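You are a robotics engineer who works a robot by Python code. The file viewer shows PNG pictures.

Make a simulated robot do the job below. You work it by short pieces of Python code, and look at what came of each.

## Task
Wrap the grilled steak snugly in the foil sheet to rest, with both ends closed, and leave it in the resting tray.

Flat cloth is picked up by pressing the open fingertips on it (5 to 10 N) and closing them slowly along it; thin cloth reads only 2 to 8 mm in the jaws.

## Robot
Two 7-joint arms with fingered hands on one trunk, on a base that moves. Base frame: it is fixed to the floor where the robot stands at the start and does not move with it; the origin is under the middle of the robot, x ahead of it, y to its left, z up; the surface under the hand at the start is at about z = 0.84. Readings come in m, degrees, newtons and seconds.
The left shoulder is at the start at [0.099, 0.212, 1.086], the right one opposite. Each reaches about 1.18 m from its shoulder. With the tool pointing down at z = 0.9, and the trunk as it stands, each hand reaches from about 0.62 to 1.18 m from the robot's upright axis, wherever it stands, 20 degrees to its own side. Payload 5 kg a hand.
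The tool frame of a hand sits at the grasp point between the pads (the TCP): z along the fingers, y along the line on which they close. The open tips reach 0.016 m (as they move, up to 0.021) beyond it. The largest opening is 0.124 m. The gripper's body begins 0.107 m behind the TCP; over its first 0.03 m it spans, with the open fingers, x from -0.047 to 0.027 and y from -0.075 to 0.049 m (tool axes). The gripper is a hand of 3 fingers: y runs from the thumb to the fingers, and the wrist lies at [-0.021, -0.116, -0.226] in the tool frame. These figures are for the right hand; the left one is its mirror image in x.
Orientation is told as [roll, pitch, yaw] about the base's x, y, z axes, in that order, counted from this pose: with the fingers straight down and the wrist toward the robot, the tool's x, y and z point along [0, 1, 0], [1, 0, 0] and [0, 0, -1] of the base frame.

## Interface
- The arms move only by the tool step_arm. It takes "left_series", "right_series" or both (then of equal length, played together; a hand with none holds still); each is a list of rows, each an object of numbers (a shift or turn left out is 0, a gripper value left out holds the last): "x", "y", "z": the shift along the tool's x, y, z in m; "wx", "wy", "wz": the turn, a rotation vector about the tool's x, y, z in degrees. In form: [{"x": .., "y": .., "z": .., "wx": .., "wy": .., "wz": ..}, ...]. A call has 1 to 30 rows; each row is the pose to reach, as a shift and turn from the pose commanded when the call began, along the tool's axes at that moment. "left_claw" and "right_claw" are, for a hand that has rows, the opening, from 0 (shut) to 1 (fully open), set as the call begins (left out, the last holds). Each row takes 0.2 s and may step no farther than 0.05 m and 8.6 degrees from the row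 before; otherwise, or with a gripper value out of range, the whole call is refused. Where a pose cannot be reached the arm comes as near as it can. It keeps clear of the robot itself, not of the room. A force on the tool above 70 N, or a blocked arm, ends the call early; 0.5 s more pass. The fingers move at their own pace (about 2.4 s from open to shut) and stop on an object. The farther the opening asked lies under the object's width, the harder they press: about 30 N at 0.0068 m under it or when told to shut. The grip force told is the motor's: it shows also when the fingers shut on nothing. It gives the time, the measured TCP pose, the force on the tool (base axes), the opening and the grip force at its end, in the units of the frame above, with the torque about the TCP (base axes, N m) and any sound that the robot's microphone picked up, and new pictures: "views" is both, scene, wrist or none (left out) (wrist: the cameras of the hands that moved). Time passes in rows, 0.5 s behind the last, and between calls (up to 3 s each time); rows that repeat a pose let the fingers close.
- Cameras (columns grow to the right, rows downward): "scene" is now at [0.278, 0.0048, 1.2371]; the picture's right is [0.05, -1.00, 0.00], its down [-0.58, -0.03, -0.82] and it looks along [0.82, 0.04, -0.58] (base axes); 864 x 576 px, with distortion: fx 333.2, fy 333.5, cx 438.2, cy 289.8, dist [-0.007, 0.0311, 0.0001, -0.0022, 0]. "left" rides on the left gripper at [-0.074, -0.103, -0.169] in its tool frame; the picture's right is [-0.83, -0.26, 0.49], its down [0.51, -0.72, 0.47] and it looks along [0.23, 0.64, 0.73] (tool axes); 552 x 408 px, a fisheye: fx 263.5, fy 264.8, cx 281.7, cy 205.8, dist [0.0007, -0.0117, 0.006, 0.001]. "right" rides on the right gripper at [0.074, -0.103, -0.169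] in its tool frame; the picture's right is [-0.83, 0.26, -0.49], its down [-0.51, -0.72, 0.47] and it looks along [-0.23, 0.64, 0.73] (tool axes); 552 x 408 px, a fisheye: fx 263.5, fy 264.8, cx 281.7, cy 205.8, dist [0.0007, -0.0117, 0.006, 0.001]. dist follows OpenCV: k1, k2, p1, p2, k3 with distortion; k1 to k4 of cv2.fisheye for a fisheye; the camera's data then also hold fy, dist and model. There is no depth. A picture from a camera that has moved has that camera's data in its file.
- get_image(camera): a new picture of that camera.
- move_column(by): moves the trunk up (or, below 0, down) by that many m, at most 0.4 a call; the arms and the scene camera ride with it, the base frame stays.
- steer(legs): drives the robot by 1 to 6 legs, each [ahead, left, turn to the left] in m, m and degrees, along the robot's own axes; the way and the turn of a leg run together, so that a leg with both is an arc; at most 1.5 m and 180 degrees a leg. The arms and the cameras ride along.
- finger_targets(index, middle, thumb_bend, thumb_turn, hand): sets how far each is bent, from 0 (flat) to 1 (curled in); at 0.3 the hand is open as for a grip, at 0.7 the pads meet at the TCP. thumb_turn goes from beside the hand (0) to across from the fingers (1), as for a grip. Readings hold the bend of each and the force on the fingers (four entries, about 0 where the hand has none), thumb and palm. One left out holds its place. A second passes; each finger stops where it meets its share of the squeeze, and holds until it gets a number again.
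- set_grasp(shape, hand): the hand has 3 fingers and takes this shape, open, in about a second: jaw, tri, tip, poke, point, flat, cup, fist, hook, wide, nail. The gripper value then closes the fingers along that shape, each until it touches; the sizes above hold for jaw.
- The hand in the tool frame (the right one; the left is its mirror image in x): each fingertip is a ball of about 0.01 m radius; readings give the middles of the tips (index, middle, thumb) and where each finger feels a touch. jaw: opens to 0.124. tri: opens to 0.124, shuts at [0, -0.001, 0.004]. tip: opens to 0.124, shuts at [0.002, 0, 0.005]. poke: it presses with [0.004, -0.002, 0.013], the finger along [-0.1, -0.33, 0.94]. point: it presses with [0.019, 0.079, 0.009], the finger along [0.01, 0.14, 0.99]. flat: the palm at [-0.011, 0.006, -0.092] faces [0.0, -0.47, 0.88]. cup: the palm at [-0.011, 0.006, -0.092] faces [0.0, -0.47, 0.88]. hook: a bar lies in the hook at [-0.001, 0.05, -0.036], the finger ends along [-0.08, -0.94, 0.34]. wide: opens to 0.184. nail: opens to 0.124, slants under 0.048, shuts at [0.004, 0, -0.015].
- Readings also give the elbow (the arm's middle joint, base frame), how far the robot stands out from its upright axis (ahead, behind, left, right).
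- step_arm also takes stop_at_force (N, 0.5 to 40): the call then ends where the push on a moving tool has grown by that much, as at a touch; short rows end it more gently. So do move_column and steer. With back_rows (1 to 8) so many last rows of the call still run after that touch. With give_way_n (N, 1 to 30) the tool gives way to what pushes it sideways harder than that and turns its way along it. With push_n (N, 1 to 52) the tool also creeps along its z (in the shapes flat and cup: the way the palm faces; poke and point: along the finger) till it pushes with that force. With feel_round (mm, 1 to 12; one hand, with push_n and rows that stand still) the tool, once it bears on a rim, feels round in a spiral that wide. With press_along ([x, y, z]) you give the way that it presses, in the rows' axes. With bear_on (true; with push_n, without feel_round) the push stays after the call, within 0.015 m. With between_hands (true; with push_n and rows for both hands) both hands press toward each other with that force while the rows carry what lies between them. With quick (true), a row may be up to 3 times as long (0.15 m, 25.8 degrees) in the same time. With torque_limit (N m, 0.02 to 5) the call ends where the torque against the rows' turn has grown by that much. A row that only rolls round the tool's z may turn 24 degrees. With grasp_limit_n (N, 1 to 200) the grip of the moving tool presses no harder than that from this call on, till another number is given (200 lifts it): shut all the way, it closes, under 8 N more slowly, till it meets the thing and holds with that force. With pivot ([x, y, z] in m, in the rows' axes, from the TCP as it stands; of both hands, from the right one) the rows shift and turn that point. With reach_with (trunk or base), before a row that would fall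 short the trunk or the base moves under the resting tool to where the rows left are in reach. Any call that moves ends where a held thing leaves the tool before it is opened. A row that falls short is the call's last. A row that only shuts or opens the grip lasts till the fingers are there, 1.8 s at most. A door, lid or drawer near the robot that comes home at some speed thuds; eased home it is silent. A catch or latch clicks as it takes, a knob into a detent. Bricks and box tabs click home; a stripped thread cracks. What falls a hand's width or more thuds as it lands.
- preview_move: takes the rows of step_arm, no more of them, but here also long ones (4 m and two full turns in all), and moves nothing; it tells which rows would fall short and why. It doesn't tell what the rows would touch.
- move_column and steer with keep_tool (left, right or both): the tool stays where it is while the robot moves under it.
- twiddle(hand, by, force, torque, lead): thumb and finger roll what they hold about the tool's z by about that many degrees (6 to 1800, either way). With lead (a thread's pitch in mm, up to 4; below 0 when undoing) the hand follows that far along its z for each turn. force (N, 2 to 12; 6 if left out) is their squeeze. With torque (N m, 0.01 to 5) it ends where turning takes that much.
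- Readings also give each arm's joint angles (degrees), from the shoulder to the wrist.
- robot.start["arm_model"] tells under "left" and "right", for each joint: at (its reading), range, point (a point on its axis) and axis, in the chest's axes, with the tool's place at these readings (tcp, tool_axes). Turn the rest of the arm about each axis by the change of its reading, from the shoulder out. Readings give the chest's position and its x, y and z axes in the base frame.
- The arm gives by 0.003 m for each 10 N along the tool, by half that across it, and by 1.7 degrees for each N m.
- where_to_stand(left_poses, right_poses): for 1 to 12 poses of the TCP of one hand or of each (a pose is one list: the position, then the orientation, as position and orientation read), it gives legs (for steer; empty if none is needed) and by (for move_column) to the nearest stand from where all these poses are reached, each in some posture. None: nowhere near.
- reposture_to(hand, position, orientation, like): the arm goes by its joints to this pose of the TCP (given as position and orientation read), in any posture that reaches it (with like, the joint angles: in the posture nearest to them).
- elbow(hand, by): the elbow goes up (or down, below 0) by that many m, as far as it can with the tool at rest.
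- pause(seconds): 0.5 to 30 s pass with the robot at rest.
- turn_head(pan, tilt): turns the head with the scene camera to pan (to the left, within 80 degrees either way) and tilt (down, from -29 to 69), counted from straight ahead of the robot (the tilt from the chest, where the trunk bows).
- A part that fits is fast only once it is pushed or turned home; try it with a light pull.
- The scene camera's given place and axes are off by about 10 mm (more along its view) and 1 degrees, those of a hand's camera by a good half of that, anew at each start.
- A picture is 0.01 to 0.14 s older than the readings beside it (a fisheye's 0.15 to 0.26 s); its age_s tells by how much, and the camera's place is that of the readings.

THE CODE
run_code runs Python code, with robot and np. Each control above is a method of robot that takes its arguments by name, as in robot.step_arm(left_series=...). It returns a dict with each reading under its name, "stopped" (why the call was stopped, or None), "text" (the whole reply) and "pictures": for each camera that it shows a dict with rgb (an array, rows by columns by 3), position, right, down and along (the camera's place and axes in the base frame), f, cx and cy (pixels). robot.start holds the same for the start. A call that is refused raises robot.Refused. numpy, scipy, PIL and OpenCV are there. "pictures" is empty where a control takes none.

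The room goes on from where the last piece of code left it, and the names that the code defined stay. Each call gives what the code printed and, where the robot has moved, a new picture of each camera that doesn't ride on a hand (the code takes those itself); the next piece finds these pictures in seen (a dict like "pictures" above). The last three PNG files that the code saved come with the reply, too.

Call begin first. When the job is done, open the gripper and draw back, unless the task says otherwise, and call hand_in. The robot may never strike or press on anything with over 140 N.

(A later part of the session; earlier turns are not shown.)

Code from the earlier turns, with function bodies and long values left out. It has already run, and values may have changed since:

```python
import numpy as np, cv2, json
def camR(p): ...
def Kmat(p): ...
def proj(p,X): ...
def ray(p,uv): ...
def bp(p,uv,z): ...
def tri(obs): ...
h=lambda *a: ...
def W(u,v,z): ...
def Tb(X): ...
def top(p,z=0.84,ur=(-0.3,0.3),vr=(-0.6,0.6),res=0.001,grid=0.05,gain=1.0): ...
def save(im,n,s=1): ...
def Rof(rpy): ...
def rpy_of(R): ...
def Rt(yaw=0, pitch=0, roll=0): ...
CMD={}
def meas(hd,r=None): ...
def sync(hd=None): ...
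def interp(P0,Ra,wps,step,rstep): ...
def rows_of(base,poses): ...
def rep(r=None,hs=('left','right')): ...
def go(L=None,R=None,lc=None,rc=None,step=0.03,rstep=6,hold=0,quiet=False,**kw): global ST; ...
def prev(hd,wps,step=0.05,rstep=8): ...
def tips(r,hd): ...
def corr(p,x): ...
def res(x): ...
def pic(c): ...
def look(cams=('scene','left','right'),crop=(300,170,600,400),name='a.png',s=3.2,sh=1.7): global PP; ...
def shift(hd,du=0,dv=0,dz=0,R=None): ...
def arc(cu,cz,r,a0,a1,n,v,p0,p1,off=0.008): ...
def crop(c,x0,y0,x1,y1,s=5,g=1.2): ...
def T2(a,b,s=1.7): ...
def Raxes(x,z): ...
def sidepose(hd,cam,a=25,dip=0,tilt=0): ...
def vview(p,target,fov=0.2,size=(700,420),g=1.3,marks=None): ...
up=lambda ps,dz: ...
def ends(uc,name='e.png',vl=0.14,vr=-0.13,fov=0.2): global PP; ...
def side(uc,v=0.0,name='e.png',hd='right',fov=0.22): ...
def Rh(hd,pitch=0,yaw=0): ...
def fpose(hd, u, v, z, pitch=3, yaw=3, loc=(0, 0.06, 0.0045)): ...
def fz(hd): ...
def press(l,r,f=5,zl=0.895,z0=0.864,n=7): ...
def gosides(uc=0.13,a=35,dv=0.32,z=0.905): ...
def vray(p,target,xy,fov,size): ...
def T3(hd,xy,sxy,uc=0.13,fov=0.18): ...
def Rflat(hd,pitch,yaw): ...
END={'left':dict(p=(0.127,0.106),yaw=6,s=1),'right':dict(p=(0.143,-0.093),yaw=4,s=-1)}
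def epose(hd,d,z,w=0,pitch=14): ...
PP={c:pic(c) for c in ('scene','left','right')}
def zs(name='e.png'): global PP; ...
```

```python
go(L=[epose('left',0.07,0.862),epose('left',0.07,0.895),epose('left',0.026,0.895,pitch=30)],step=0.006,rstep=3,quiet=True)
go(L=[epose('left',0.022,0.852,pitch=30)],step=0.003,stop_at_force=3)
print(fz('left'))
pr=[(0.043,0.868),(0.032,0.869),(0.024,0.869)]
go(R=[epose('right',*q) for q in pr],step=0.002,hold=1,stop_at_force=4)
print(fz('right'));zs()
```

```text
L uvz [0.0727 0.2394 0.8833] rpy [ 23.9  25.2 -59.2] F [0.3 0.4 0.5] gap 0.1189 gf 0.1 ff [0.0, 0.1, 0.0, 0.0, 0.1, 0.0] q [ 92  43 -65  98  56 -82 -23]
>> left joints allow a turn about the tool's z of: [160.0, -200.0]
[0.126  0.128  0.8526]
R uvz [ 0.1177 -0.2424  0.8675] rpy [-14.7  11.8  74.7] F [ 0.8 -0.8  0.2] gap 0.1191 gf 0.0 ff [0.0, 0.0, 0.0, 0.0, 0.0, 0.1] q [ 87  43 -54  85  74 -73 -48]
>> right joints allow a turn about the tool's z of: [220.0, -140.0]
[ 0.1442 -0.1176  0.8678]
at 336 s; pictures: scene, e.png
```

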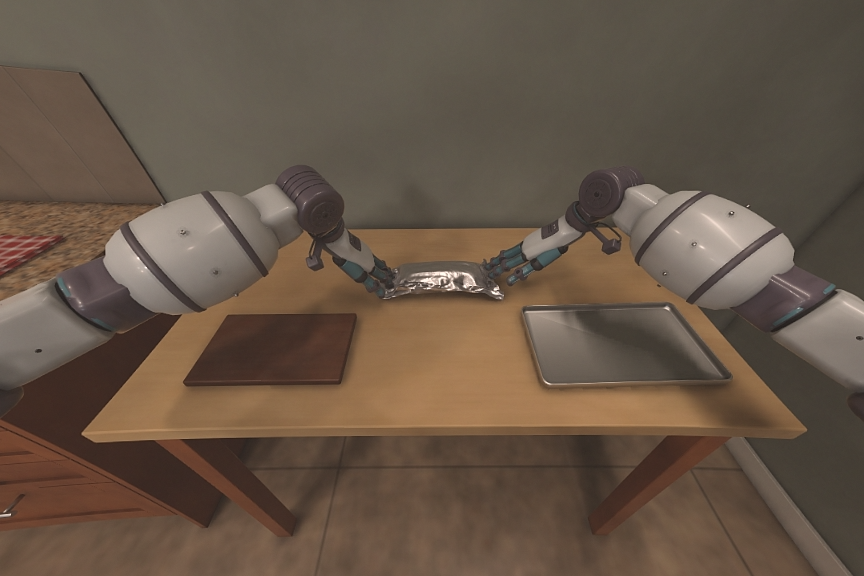

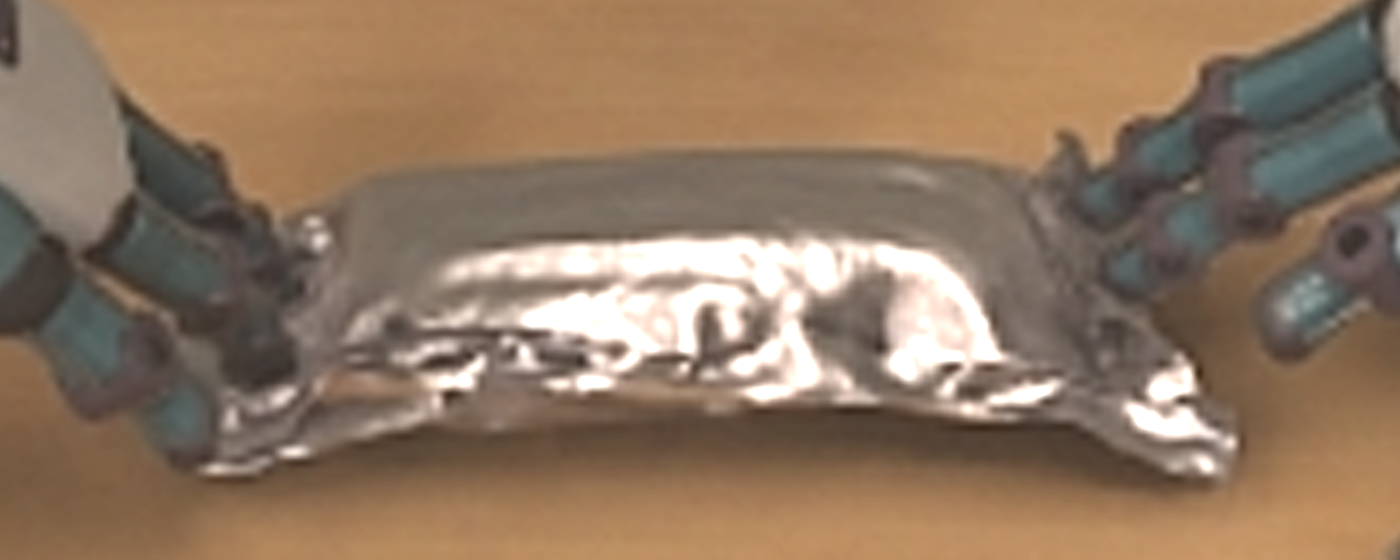

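```python
go(R=[epose('right',0.022,0.862),epose('right',0.010,0.862)],step=0.0015,hold=1,stop_at_force=2.5)
print(fz('right'));zs('e0.png')
```

```text
R uvz [ 0.1188 -0.2292  0.86  ] rpy [-14.5  11.7  74.7] F [-0.5 -1.5  0.6] gap 0.1191 gf 0.0 ff [0.0, 0.6, 0.0, 0.1, 0.0, 0.1] q [ 87  42 -54  85  73 -73 -47]
>> right joints allow a turn about the tool's z of: [220.0, -140.0]
[ 0.1453 -0.1052  0.8598]
at 339 s; pictures: scene, e0.png
```

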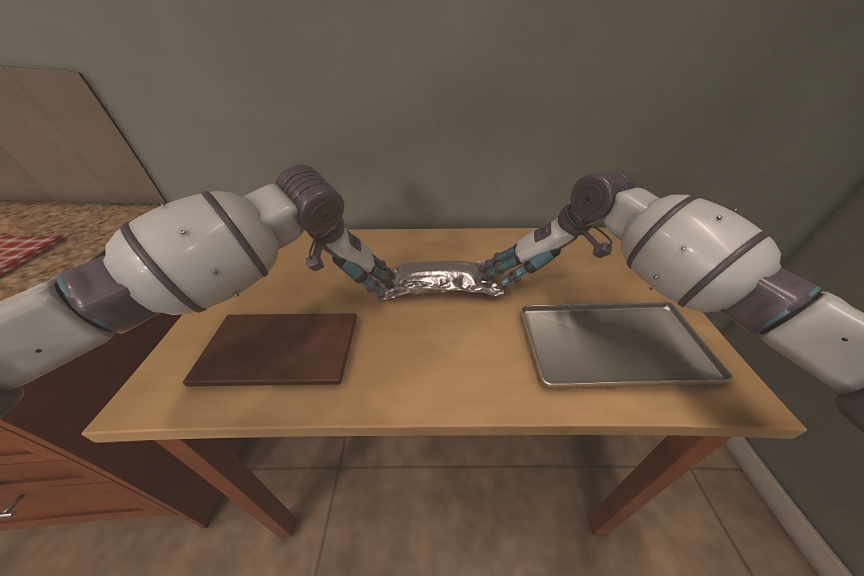

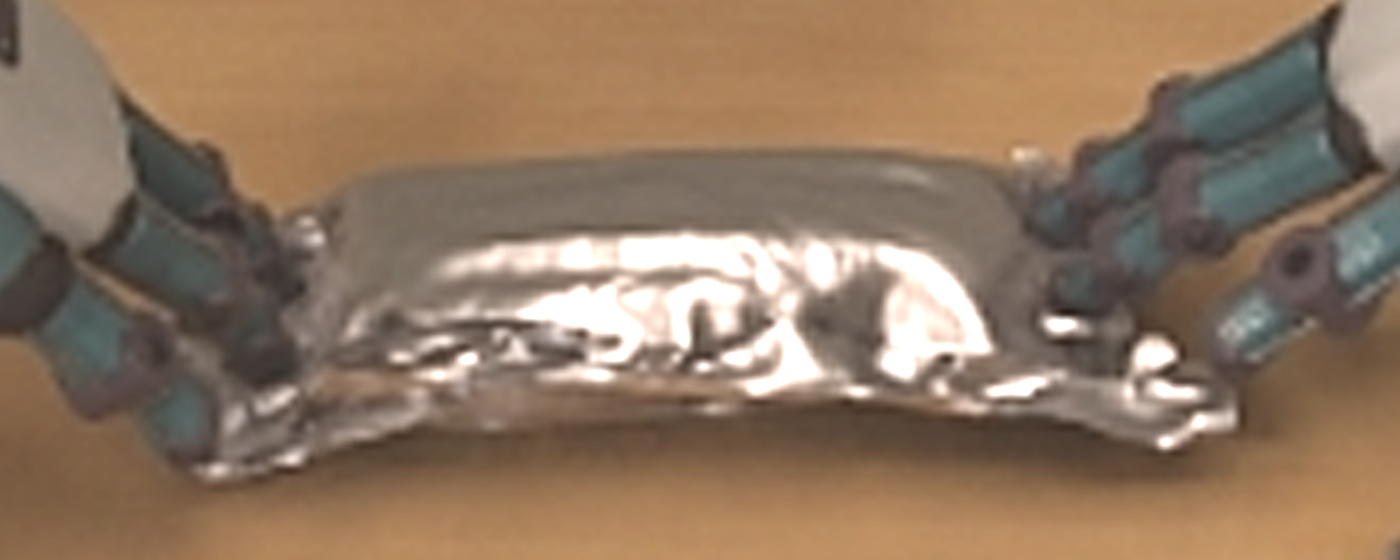

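```python
pr=[(0.010,0.872),(0.004,0.882),(-0.008,0.886),(-0.018,0.886)]
go(R=[epose('right',*q) for q in pr],step=0.002,hold=1,stop_at_force=5)
print(fz('right'))
go(L=shift('left',0,0.01,0.06),R=shift('right',0,0,0.04),step=0.008,quiet=True)
go(L=shift('left',0,0.04,0.07),R=shift('right',0,-0.04,0.08),quiet=True)
ST=robot.set_grasp(shape='jaw',hand='left');ST=robot.set_grasp(shape='jaw',hand='right')
gosides(z=0.915)
ends(0.13,fov=0.18)
save(vview(PP['scene'],W(0.135,0.005,0.86),0.40,(1400,560)),'a.png')
```

```text
R uvz [ 0.1151 -0.2012  0.8838] rpy [-14.5  11.8  74.7] F [-1.3  0.5 -0.5] gap 0.1191 gf 0.0 ff [0.1, 0.1, 0.1, 0.0, 0.0, 0.0] q [ 89  40 -56  87  73 -74 -44]
>> right joints allow a turn about the tool's z of: [200.0, -140.0]
[ 0.1418 -0.0764  0.8832]
L uvz [0.2189 0.1489 0.9663] rpy [  78.1   -7.8 -123.3] F [-0.1 -0.2 -0.1] gap 0.0269 gf 0.1 ff [0.0, 0.1, 0.1, 0.0, 0.1, 0.0] q [  75   31  -31   70  122  -60 -150]
R uvz [ 0.2288 -0.1402  0.9639] rpy [-77.8  -7.5 123.4] F [ 0.6 -0.9  0.6] gap 0.0253 gf 0.1 ff [0.0, 0.1, 0.0, 0.1, 0.0, 0.0] q [  74   28  -25   68  115  -64 -149]
>> left joints allow a turn about the tool's z of: [260.0, -160.0]
>> right joints allow a turn about the tool's z of: [160.0, -260.0]
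[0.4297, 0.4072, 0.9543] [0.6856, -0.4211, 0.9384]
at 357 s; pictures: scene, e.png, a.png
```

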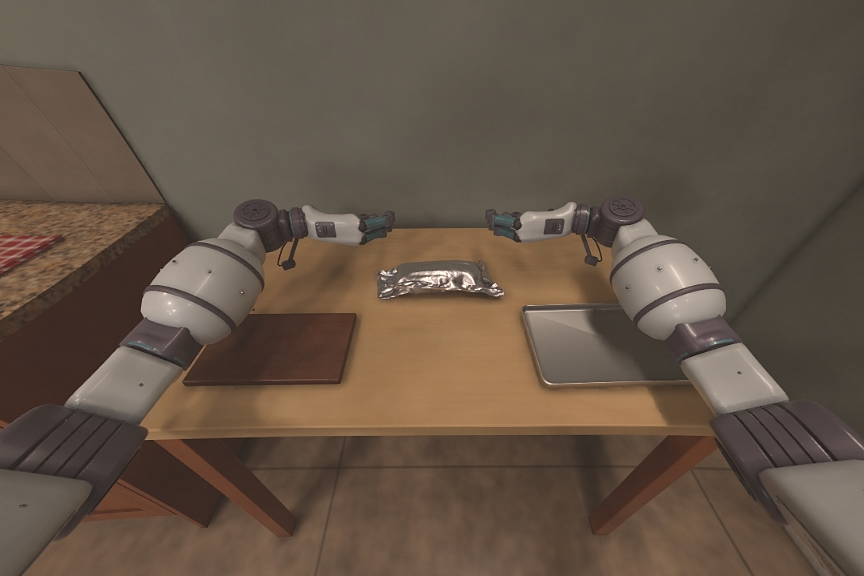

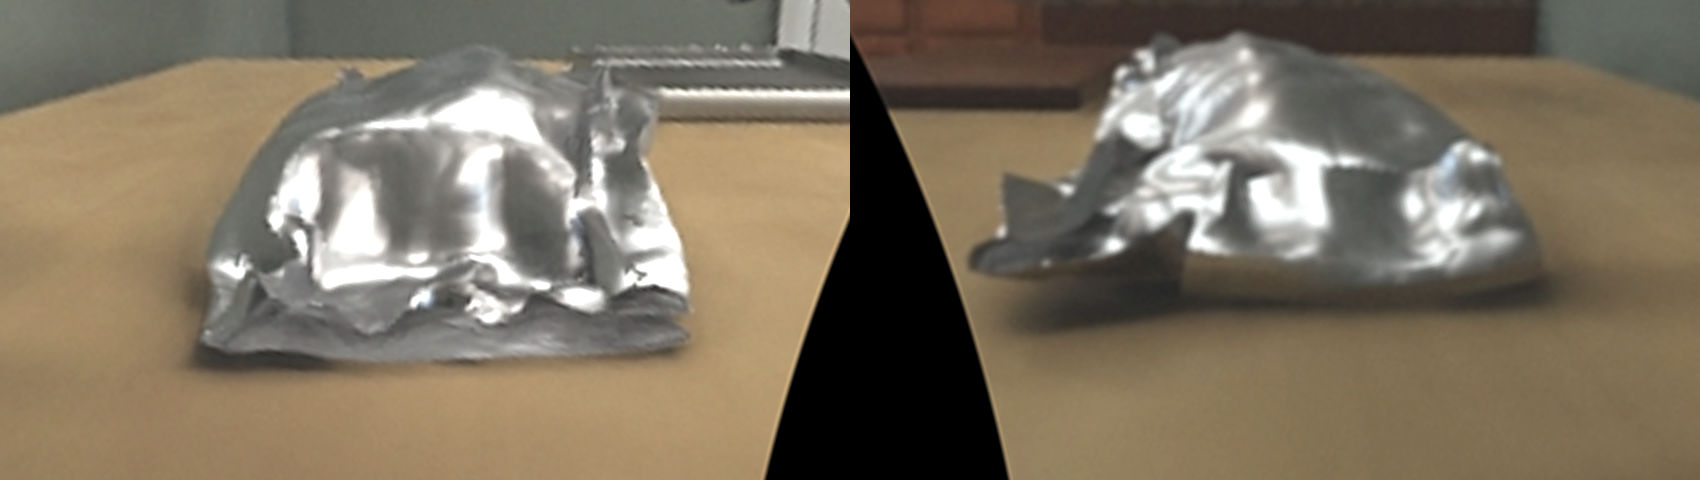

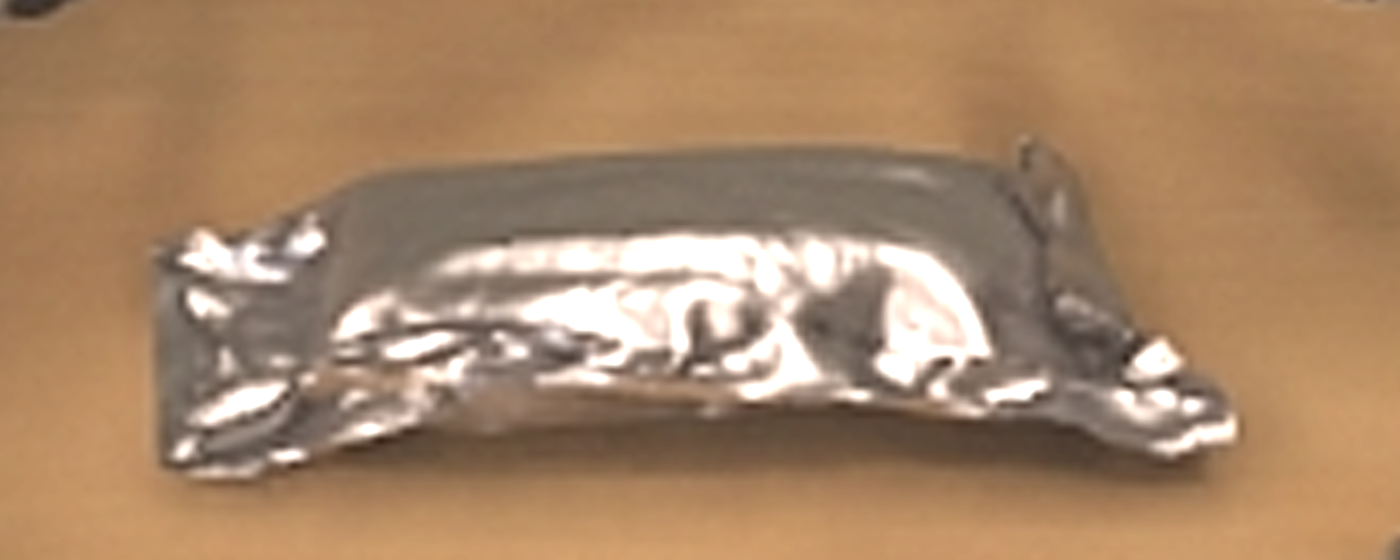

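```python
go(L=up(CMD['left'],0.1),R=up(CMD['right'],0.1),quiet=True)
go(L=(W(0.125,0.34,1.02),Rh('left',18,5)),R=(W(0.13,-0.08,1.02),Rt(3)),rc=0.82,hold=1,quiet=True)
ST=robot.set_grasp(shape='flat',hand='left')
go(R=(W(0.139,0.022,0.915),Rt(3)),step=0.015,hold=2)
print(Tb(tips(ST,'right')),ST['right_elbow'])
PP={c:pic(c) for c in ('scene','left','right')}
k=dict(ur=(0.04,0.22),vr=(-0.16,0.18),res=0.0004,grid=0.02,gain=1.1)
save(np.vstack([top(PP['right'],z=0.862,**k),top(PP['scene'],z=0.862,**k)]),'t.png')
```

```text
R uvz [0.1386 0.0196 0.912 ] rpy [-0.3  0.2  3. ] F [ 0.1  0.6 -0.2] gap 0.1013 gf 0.1 ff [0.0, 0.1, 0.0, 0.0, 0.0, 0.1] q [ 80  12 -41  89  19 -92  37]
>> right joints allow a turn about the tool's z of: [50.0, -140.0]
[[0.198  0.0307 0.9065]
 [0.1997 0.0064 0.9071]
 [0.0773 0.0162 0.9082]] [0.6977, -0.2765, 0.943]
at 366 s; pictures: scene, t.png
```

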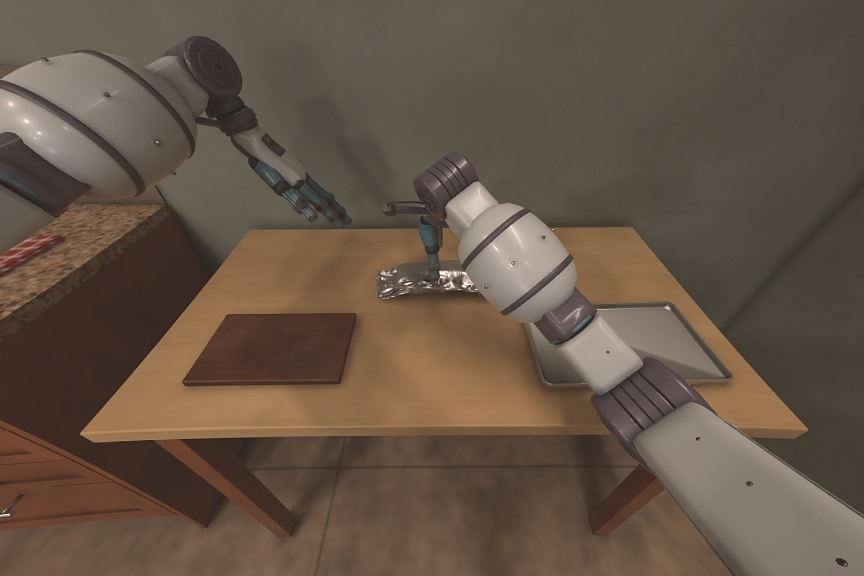

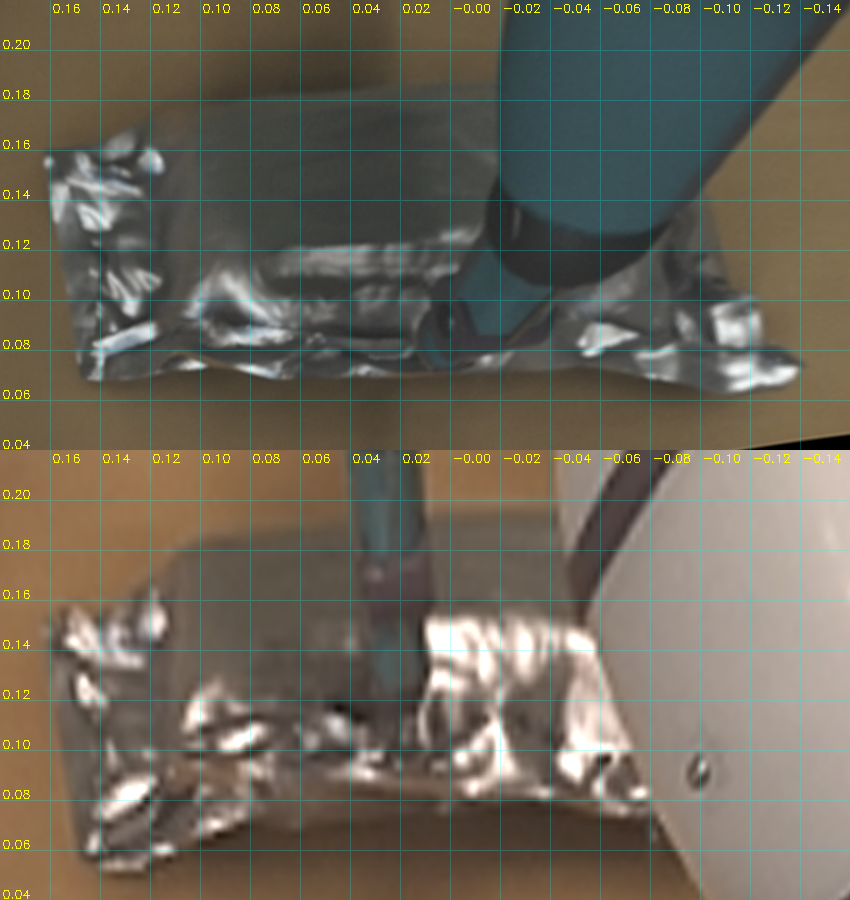

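```python
ST=robot.elbow(hand='right',by=0.09);sync('right');print(ST['right_elbow'])
go(R=(W(0.139,0.022,0.8605),Rt(3)),step=0.004,stop_at_force=6)
go(R=(W(0.134,0.022,0.861),Rt(3)),rc=0.3,hold=10,grasp_limit_n=14)
print(Tb(tips(ST,'right')))
go(R=shift('right',dz=0.022),step=0.004,hold=2)
PP={c:pic(c) for c in ('scene','left','right')}
save(np.vstack([top(PP['right'],z=0.869,**k),top(PP['scene'],z=0.869,**k)]),'t.png')
```

```text
[0.7522, -0.3341, 1.0376]
R uvz [0.1397 0.0219 0.8602] rpy [0.1 0.3 3. ] F [ 0.1 -0.4  0.3] gap 0.1013 gf 0.1 ff [0.1, 0.0, 0.0, 0.0, 0.0, 0.0] q [ 90  22 -64  88  32 -79  54]
>> right joints allow a turn about the tool's z of: [130.0, -140.0]
R uvz [0.1346 0.0211 0.8607] rpy [0.2 0.1 2.9] F [ 0.7 -0.2  0.7] gap 0.0757 gf 14.0 ff [2.6, 0.1, 0.1, 0.1, 0.6, 0.0] q [ 89  22 -64  89  32 -80  54]
>> right joints allow a turn about the tool's z of: [140.0, -140.0]
[[0.1809 0.0309 0.8557]
 [0.1806 0.0072 0.8556]
 [0.0852 0.0187 0.8564]]
R uvz [0.1341 0.0222 0.8824] rpy [0.1 0.  3.1] F [-0.1 -0.1 -3. ] gap 0.0756 gf 14.0 ff [1.6, 0.3, 0.0, 0.0, 0.6, 0.0] q [ 90  22 -63  89  33 -82  53]
>> right joints allow a turn about the tool's z of: [140.0, -150.0]
at 375 s; pictures: scene, t.png
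```

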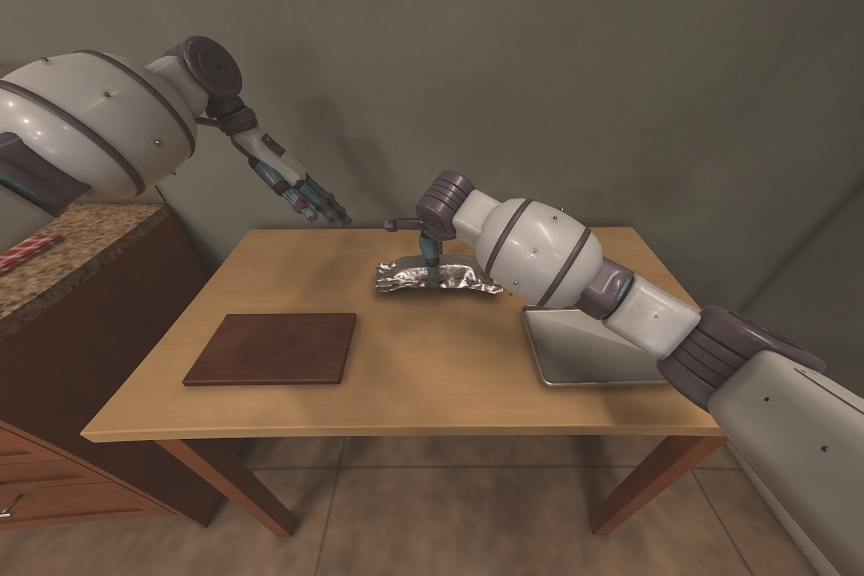

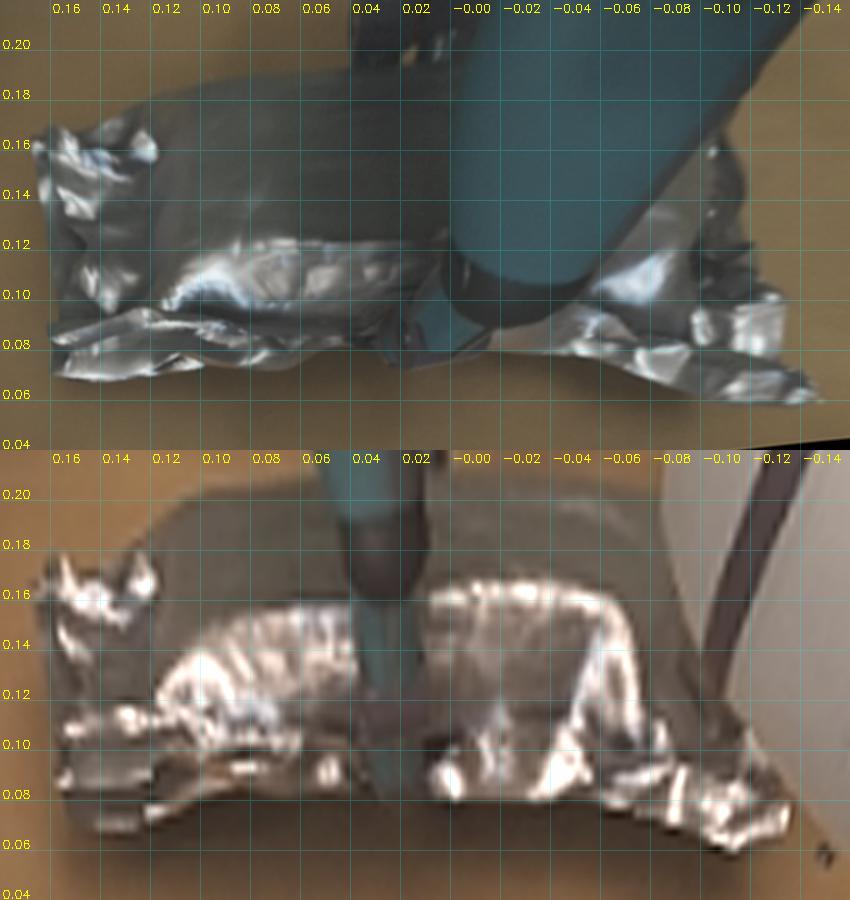

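```python
END['left']=dict(p=(0.122,0.108),yaw=6,s=1)
go(L=[epose('left',0.085,0.93)],step=0.025,quiet=True)
go(L=[epose('left',0.080,0.8525)],step=0.007,hold=1,quiet=True)
go(L=[epose('left',0.036,0.852),epose('left',0.032,0.868),epose('left',0.025,0.880)],step=0.003,hold=1,stop_at_force=4)
print(fz('left'))
def zs2(name='e.png',dz=0.022):
    global PP
    PP={c:pic(c) for c in ('scene','left','right')}
    save(np.hstack([vview(PP['scene'],W(0.125,0.10,0.86+dz),0.22,(800,560)),vview(PP['right'],W(0.125,0.11,0.86+dz),0.2,(800,560))]),name)
zs2()
```

```text
L uvz [0.0666 0.248  0.8766] rpy [ 17.1  10.8 -61.1] F [ 0.3  0.6 -0.8] gap 0.0 gf 0.0 ff [0.1, 0.0, 0.0, 0.0, 0.0, 0.1] q [ 93  51 -67  99  69 -65 -24]
>> left joints allow a turn about the tool's z of: [160.0, -110.0]
[0.1214 0.1323 0.8784]
at 385 s; pictures: scene, e.png
```

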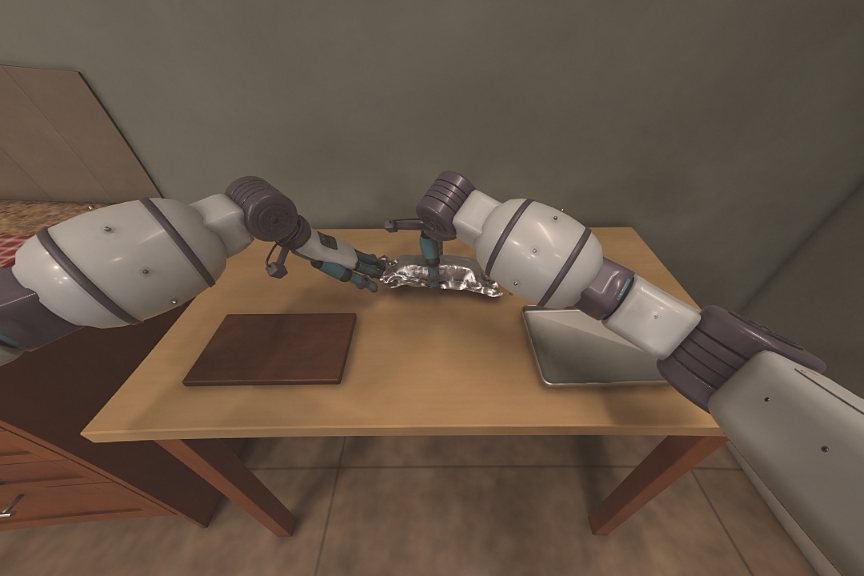

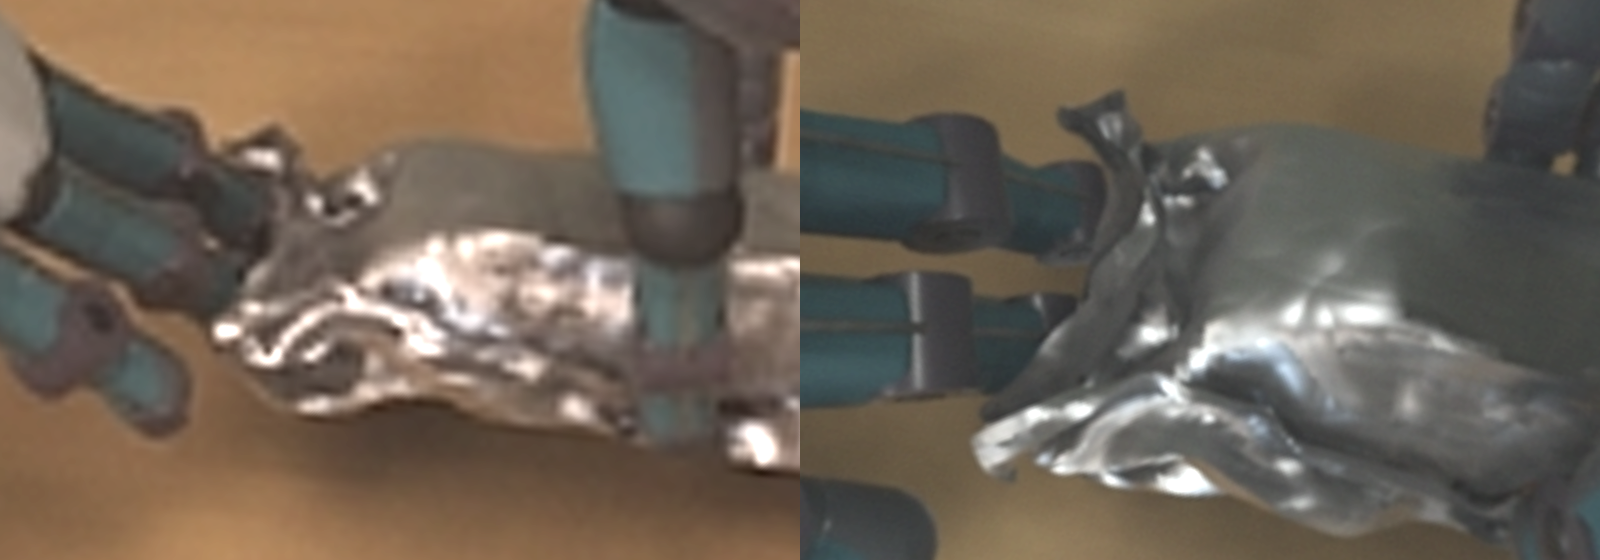

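```python
go(L=[epose('left',0.020,0.888,-0.006),epose('left',0.012,0.893,-0.006)],step=0.002,hold=1,stop_at_force=3)
print(fz('left'));zs2('e0.png')
go(L=[epose('left',0.010,0.902,-0.006),epose('left',0.0,0.909,-0.006),epose('left',-0.014,0.910,-0.006)],step=0.002,hold=1,stop_at_force=3)
print(fz('left'));rep(hs=['right']);zs2('e1.png')
```

```text
L uvz [0.0634 0.2349 0.8897] rpy [ 17.   10.9 -61.2] F [ 0.2  1.9 -1. ] gap 0.0 gf 0.1 ff [0.0, 0.0, 0.1, 0.0, 0.1, 0.0] q [ 94  51 -67 100  69 -66 -22]
>> left joints allow a turn about the tool's z of: [160.0, -110.0]
[0.1175 0.1193 0.8908]
L uvz [0.0637 0.2224 0.9054] rpy [ 17.   10.9 -61.2] F [-1.2  2.2 -0.7] gap 0.0 gf 0.0 ff [0.0, 0.0, 0.0, 0.0, 0.0, 0.1] q [ 95  50 -67 101  69 -67 -20]
STOPPED stopped in row 15 (left hand): the force on the tool changed by as much as was asked; the commanded pose now lies on the row's line, as far along as the tool got
>> left joints allow a turn about the tool's z of: [160.0, -110.0]
>> stopped in row 15 (left hand): the force on the tool changed by as much as was asked; the commanded pose now lies on the row's line, as far along as the tool got
[0.1178 0.1062 0.9074]
R uvz [0.1358 0.0203 0.8818] rpy [0.1 0.1 3.1] F [-0.1 -1.6 -2.4] gap 0.0743 gf 13.7 ff [1.1, 0.1, 0.0, 0.1, 0.7, 0.1] q [ 90  22 -63  89  33 -81  53]
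STOPPED stopped in row 15 (left hand): the force on the tool changed by as much as was asked; the commanded pose now lies on the row's line, as far along as the tool got
>> left joints allow a turn about the tool's z of: [160.0, -110.0]
>> stopped in row 15 (left hand): the force on the tool changed by as much as was asked; the commanded pose now lies on the row's line, as far along as the tool got
at 392 s; pictures: scene, e0.png, e1.png
```

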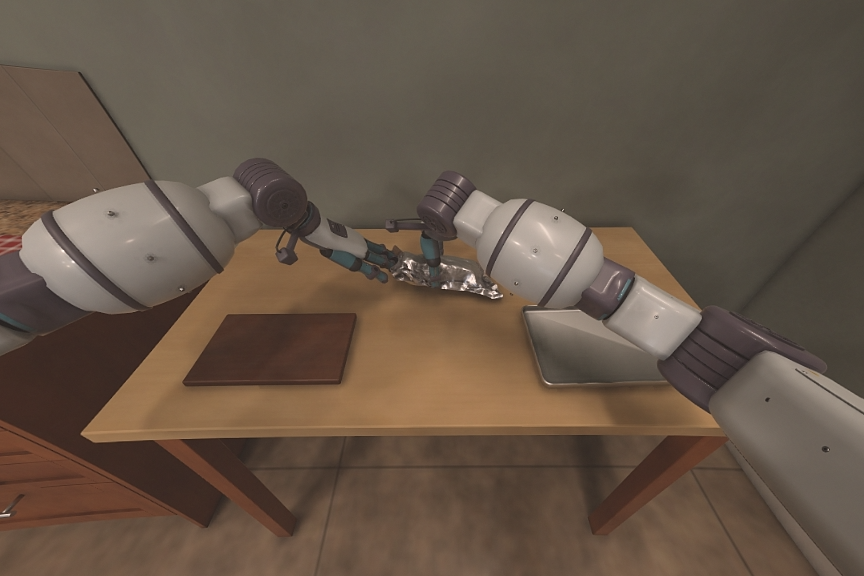

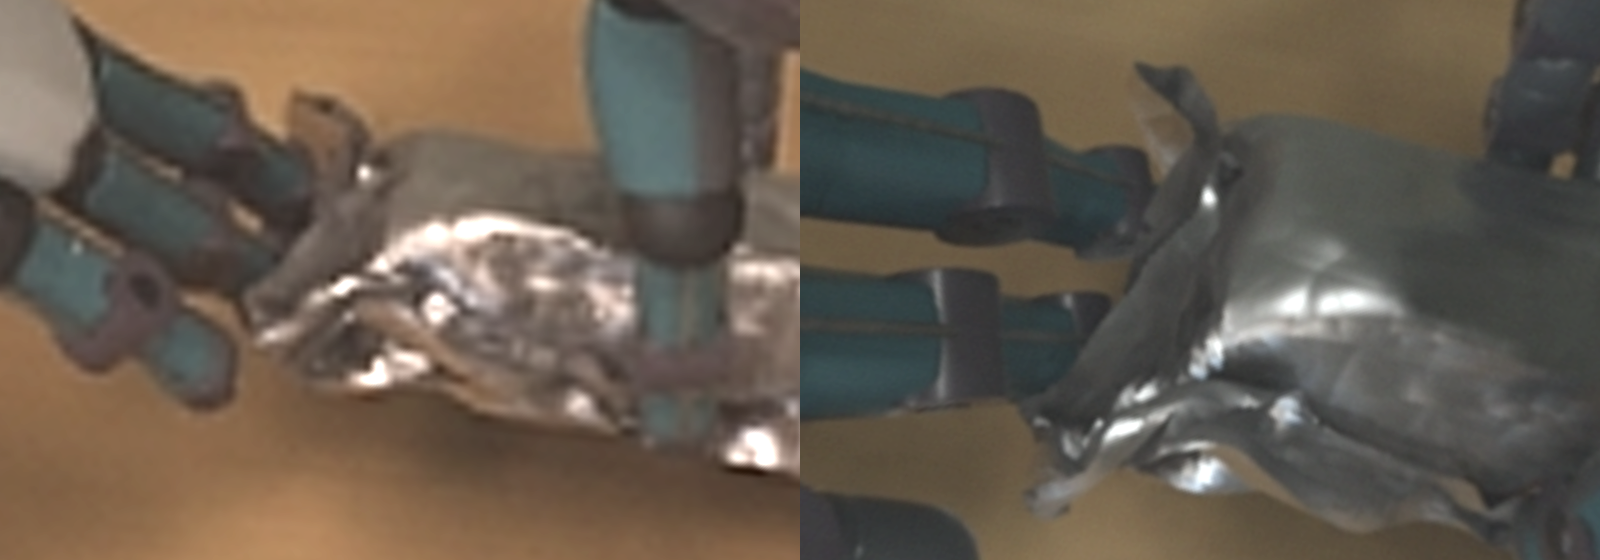

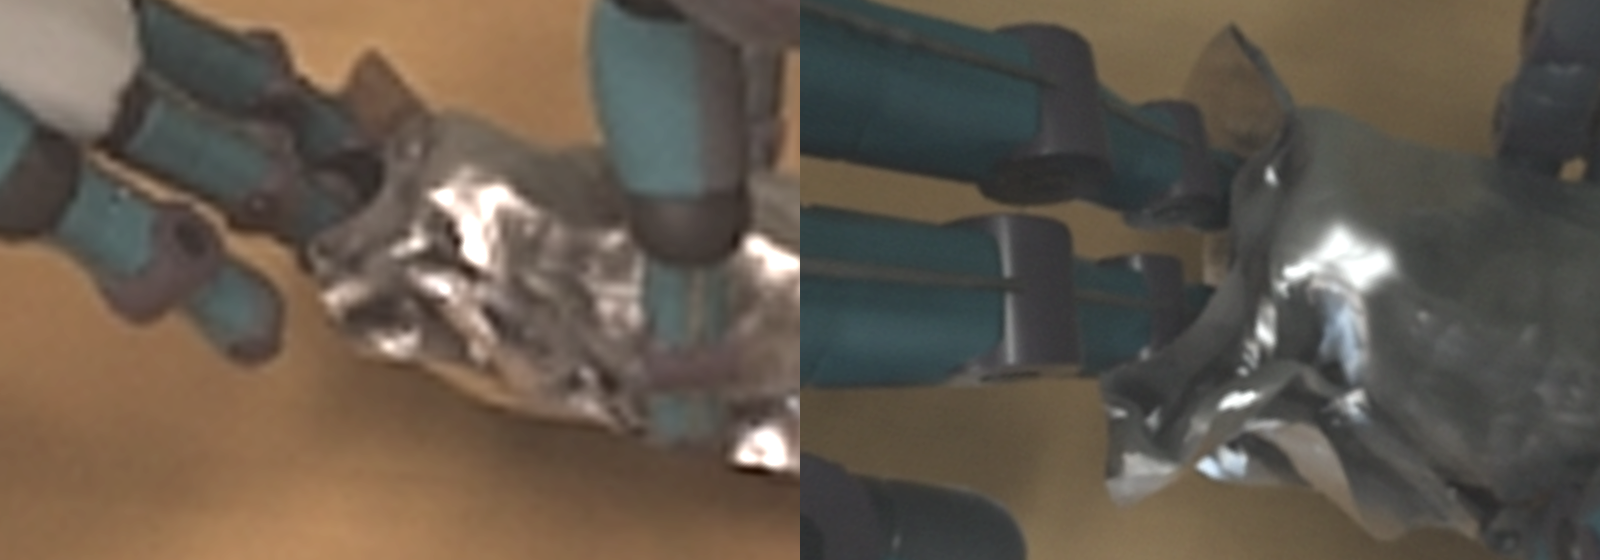

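```python
go(L=[epose('left',0.035,0.907,-0.006)],step=0.004,quiet=True)
go(R=(W(0.134,0.022,0.8605),Rt(3)),step=0.002,stop_at_force=7,hold=1)
print(Tb(tips(ST,'right')))
zs2('e0.png',0.0)
zs()
```

```text
R uvz [0.1342 0.0217 0.8664] rpy [ 0.1 -0.1  3.1] F [-0.8  0.   0.4] gap 0.0738 gf 14.0 ff [0.5, 0.3, 0.1, 0.0, 0.6, 0.0] q [ 89  22 -63  89  32 -80  54]
STOPPED stopped in row 12 (right hand): the force on the tool changed by as much as was asked; the commanded pose now lies on the row's line, as far along as the tool got
>> right joints allow a turn about the tool's z of: [140.0, -140.0]
>> stopped in row 12 (right hand): the force on the tool changed by as much as was asked; the commanded pose now lies on the row's line, as far along as the tool got
[[0.1808 0.0332 0.8614]
 [0.1793 0.0081 0.8627]
 [0.0838 0.0195 0.8628]]
at 397 s; pictures: scene, e0.png, e.png
```

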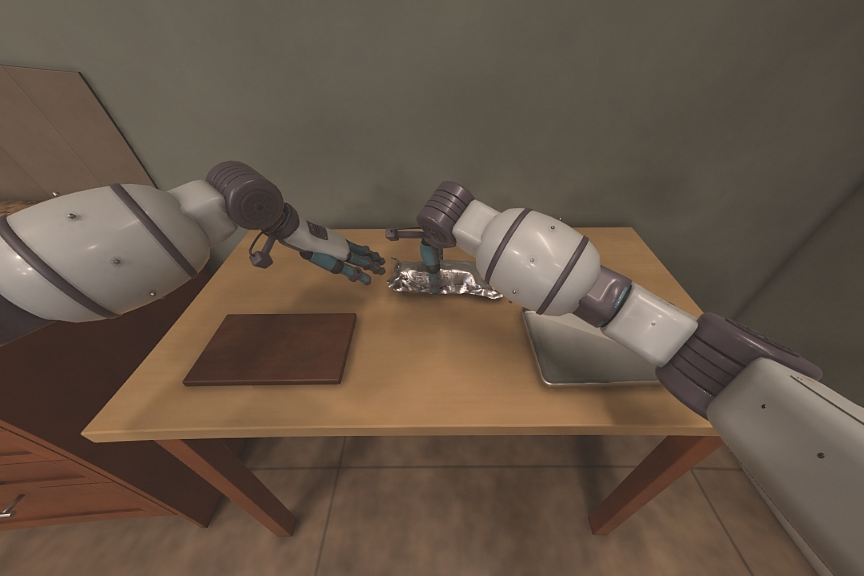

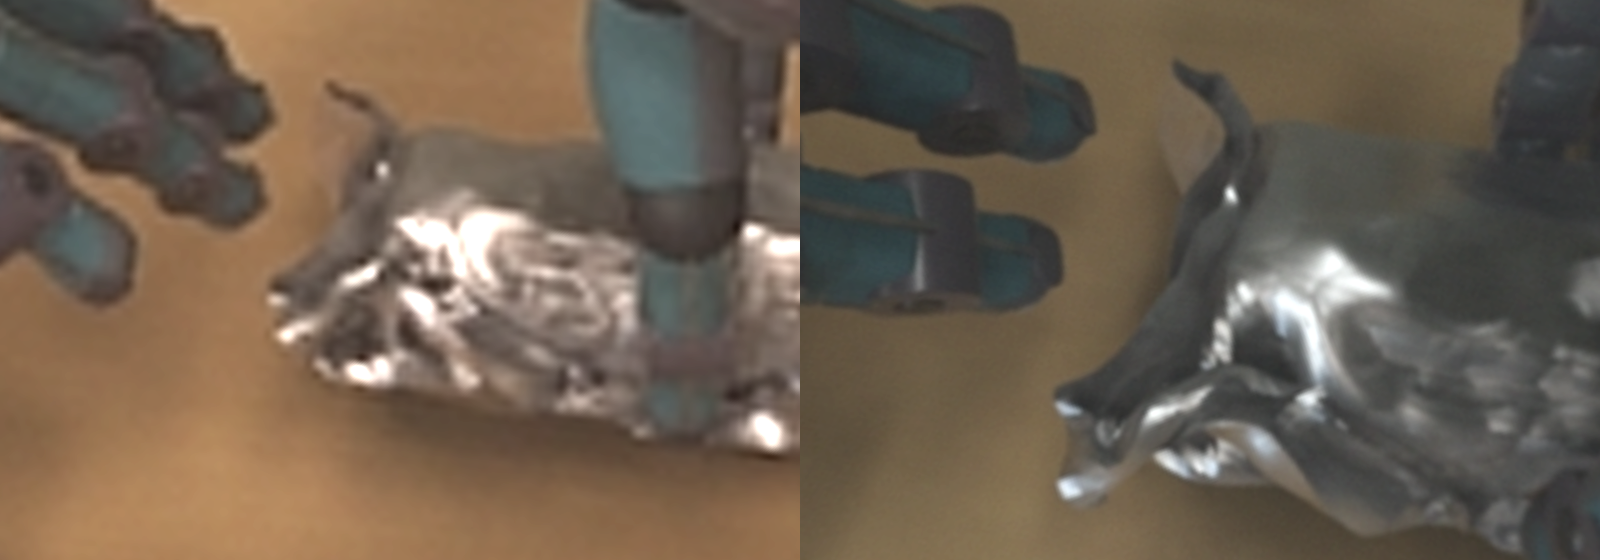

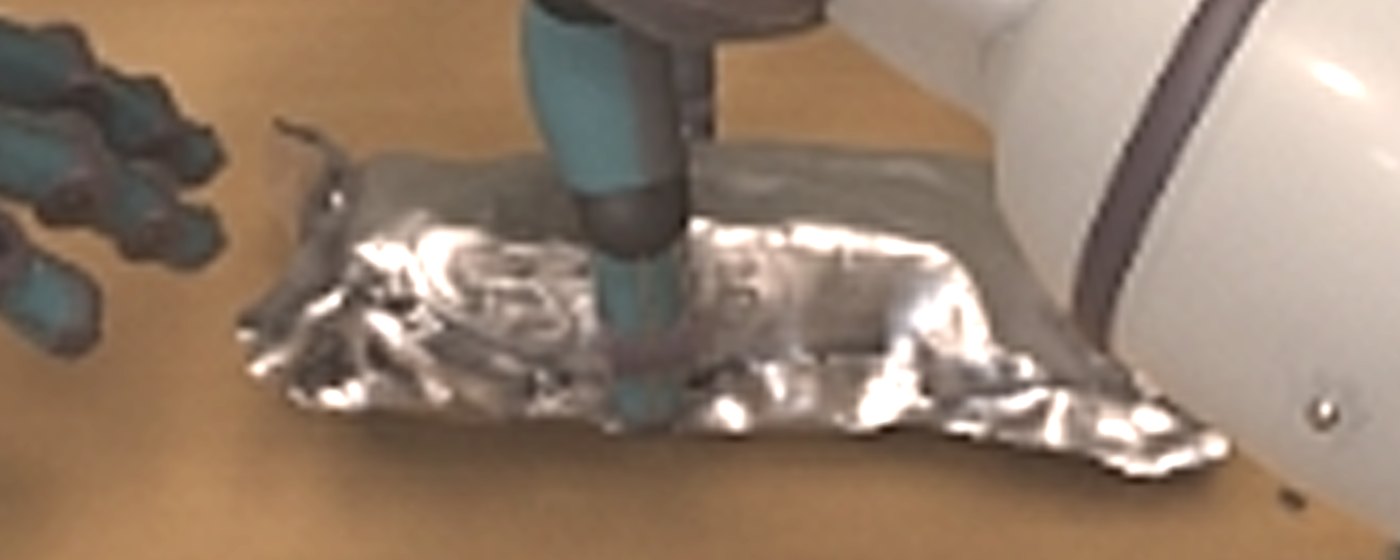

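```python
go(R=[],rc=0.8,hold=5,quiet=True)
go(R=(W(0.136,0.015,0.8605),Rt(3)),step=0.003,stop_at_force=5)
go(R=[],rc=0.3,hold=8,grasp_limit_n=12)
print(Tb(tips(ST,'right')))
zs2('e0.png',0.0)
k=dict(ur=(0.04,0.22),vr=(0.0,0.18),res=0.0004,grid=0.02,gain=1.2)
save(np.vstack([np.hstack([top(PP[c],z=z,**k) for c in PP]) for z in (0.865,0.89)]),'t.png')
```

```text
R uvz [0.1366 0.0134 0.8596] rpy [0.3 0.  3. ] F [ 0.1 -0.4 -1.1] gap 0.1011 gf 0.0 ff [0.0, 0.1, 0.0, 0.0, 0.0, 0.0] q [ 89  22 -63  88  32 -80  53]
>> right joints allow a turn about the tool's z of: [140.0, -140.0]
R uvz [0.1363 0.0135 0.8591] rpy [0.2 0.  3. ] F [-0.5  0.3  0.5] gap 0.0729 gf 11.8 ff [1.3, 0.1, 0.0, 0.0, 0.5, 0.0] q [ 89  22 -63  88  32 -80  53]
>> right joints allow a turn about the tool's z of: [140.0, -140.0]
[[0.1829 0.025  0.8541]
 [0.1814 0.0001 0.8546]
 [0.087  0.0105 0.8551]]
at 403 s; pictures: scene, e0.png, t.png
```

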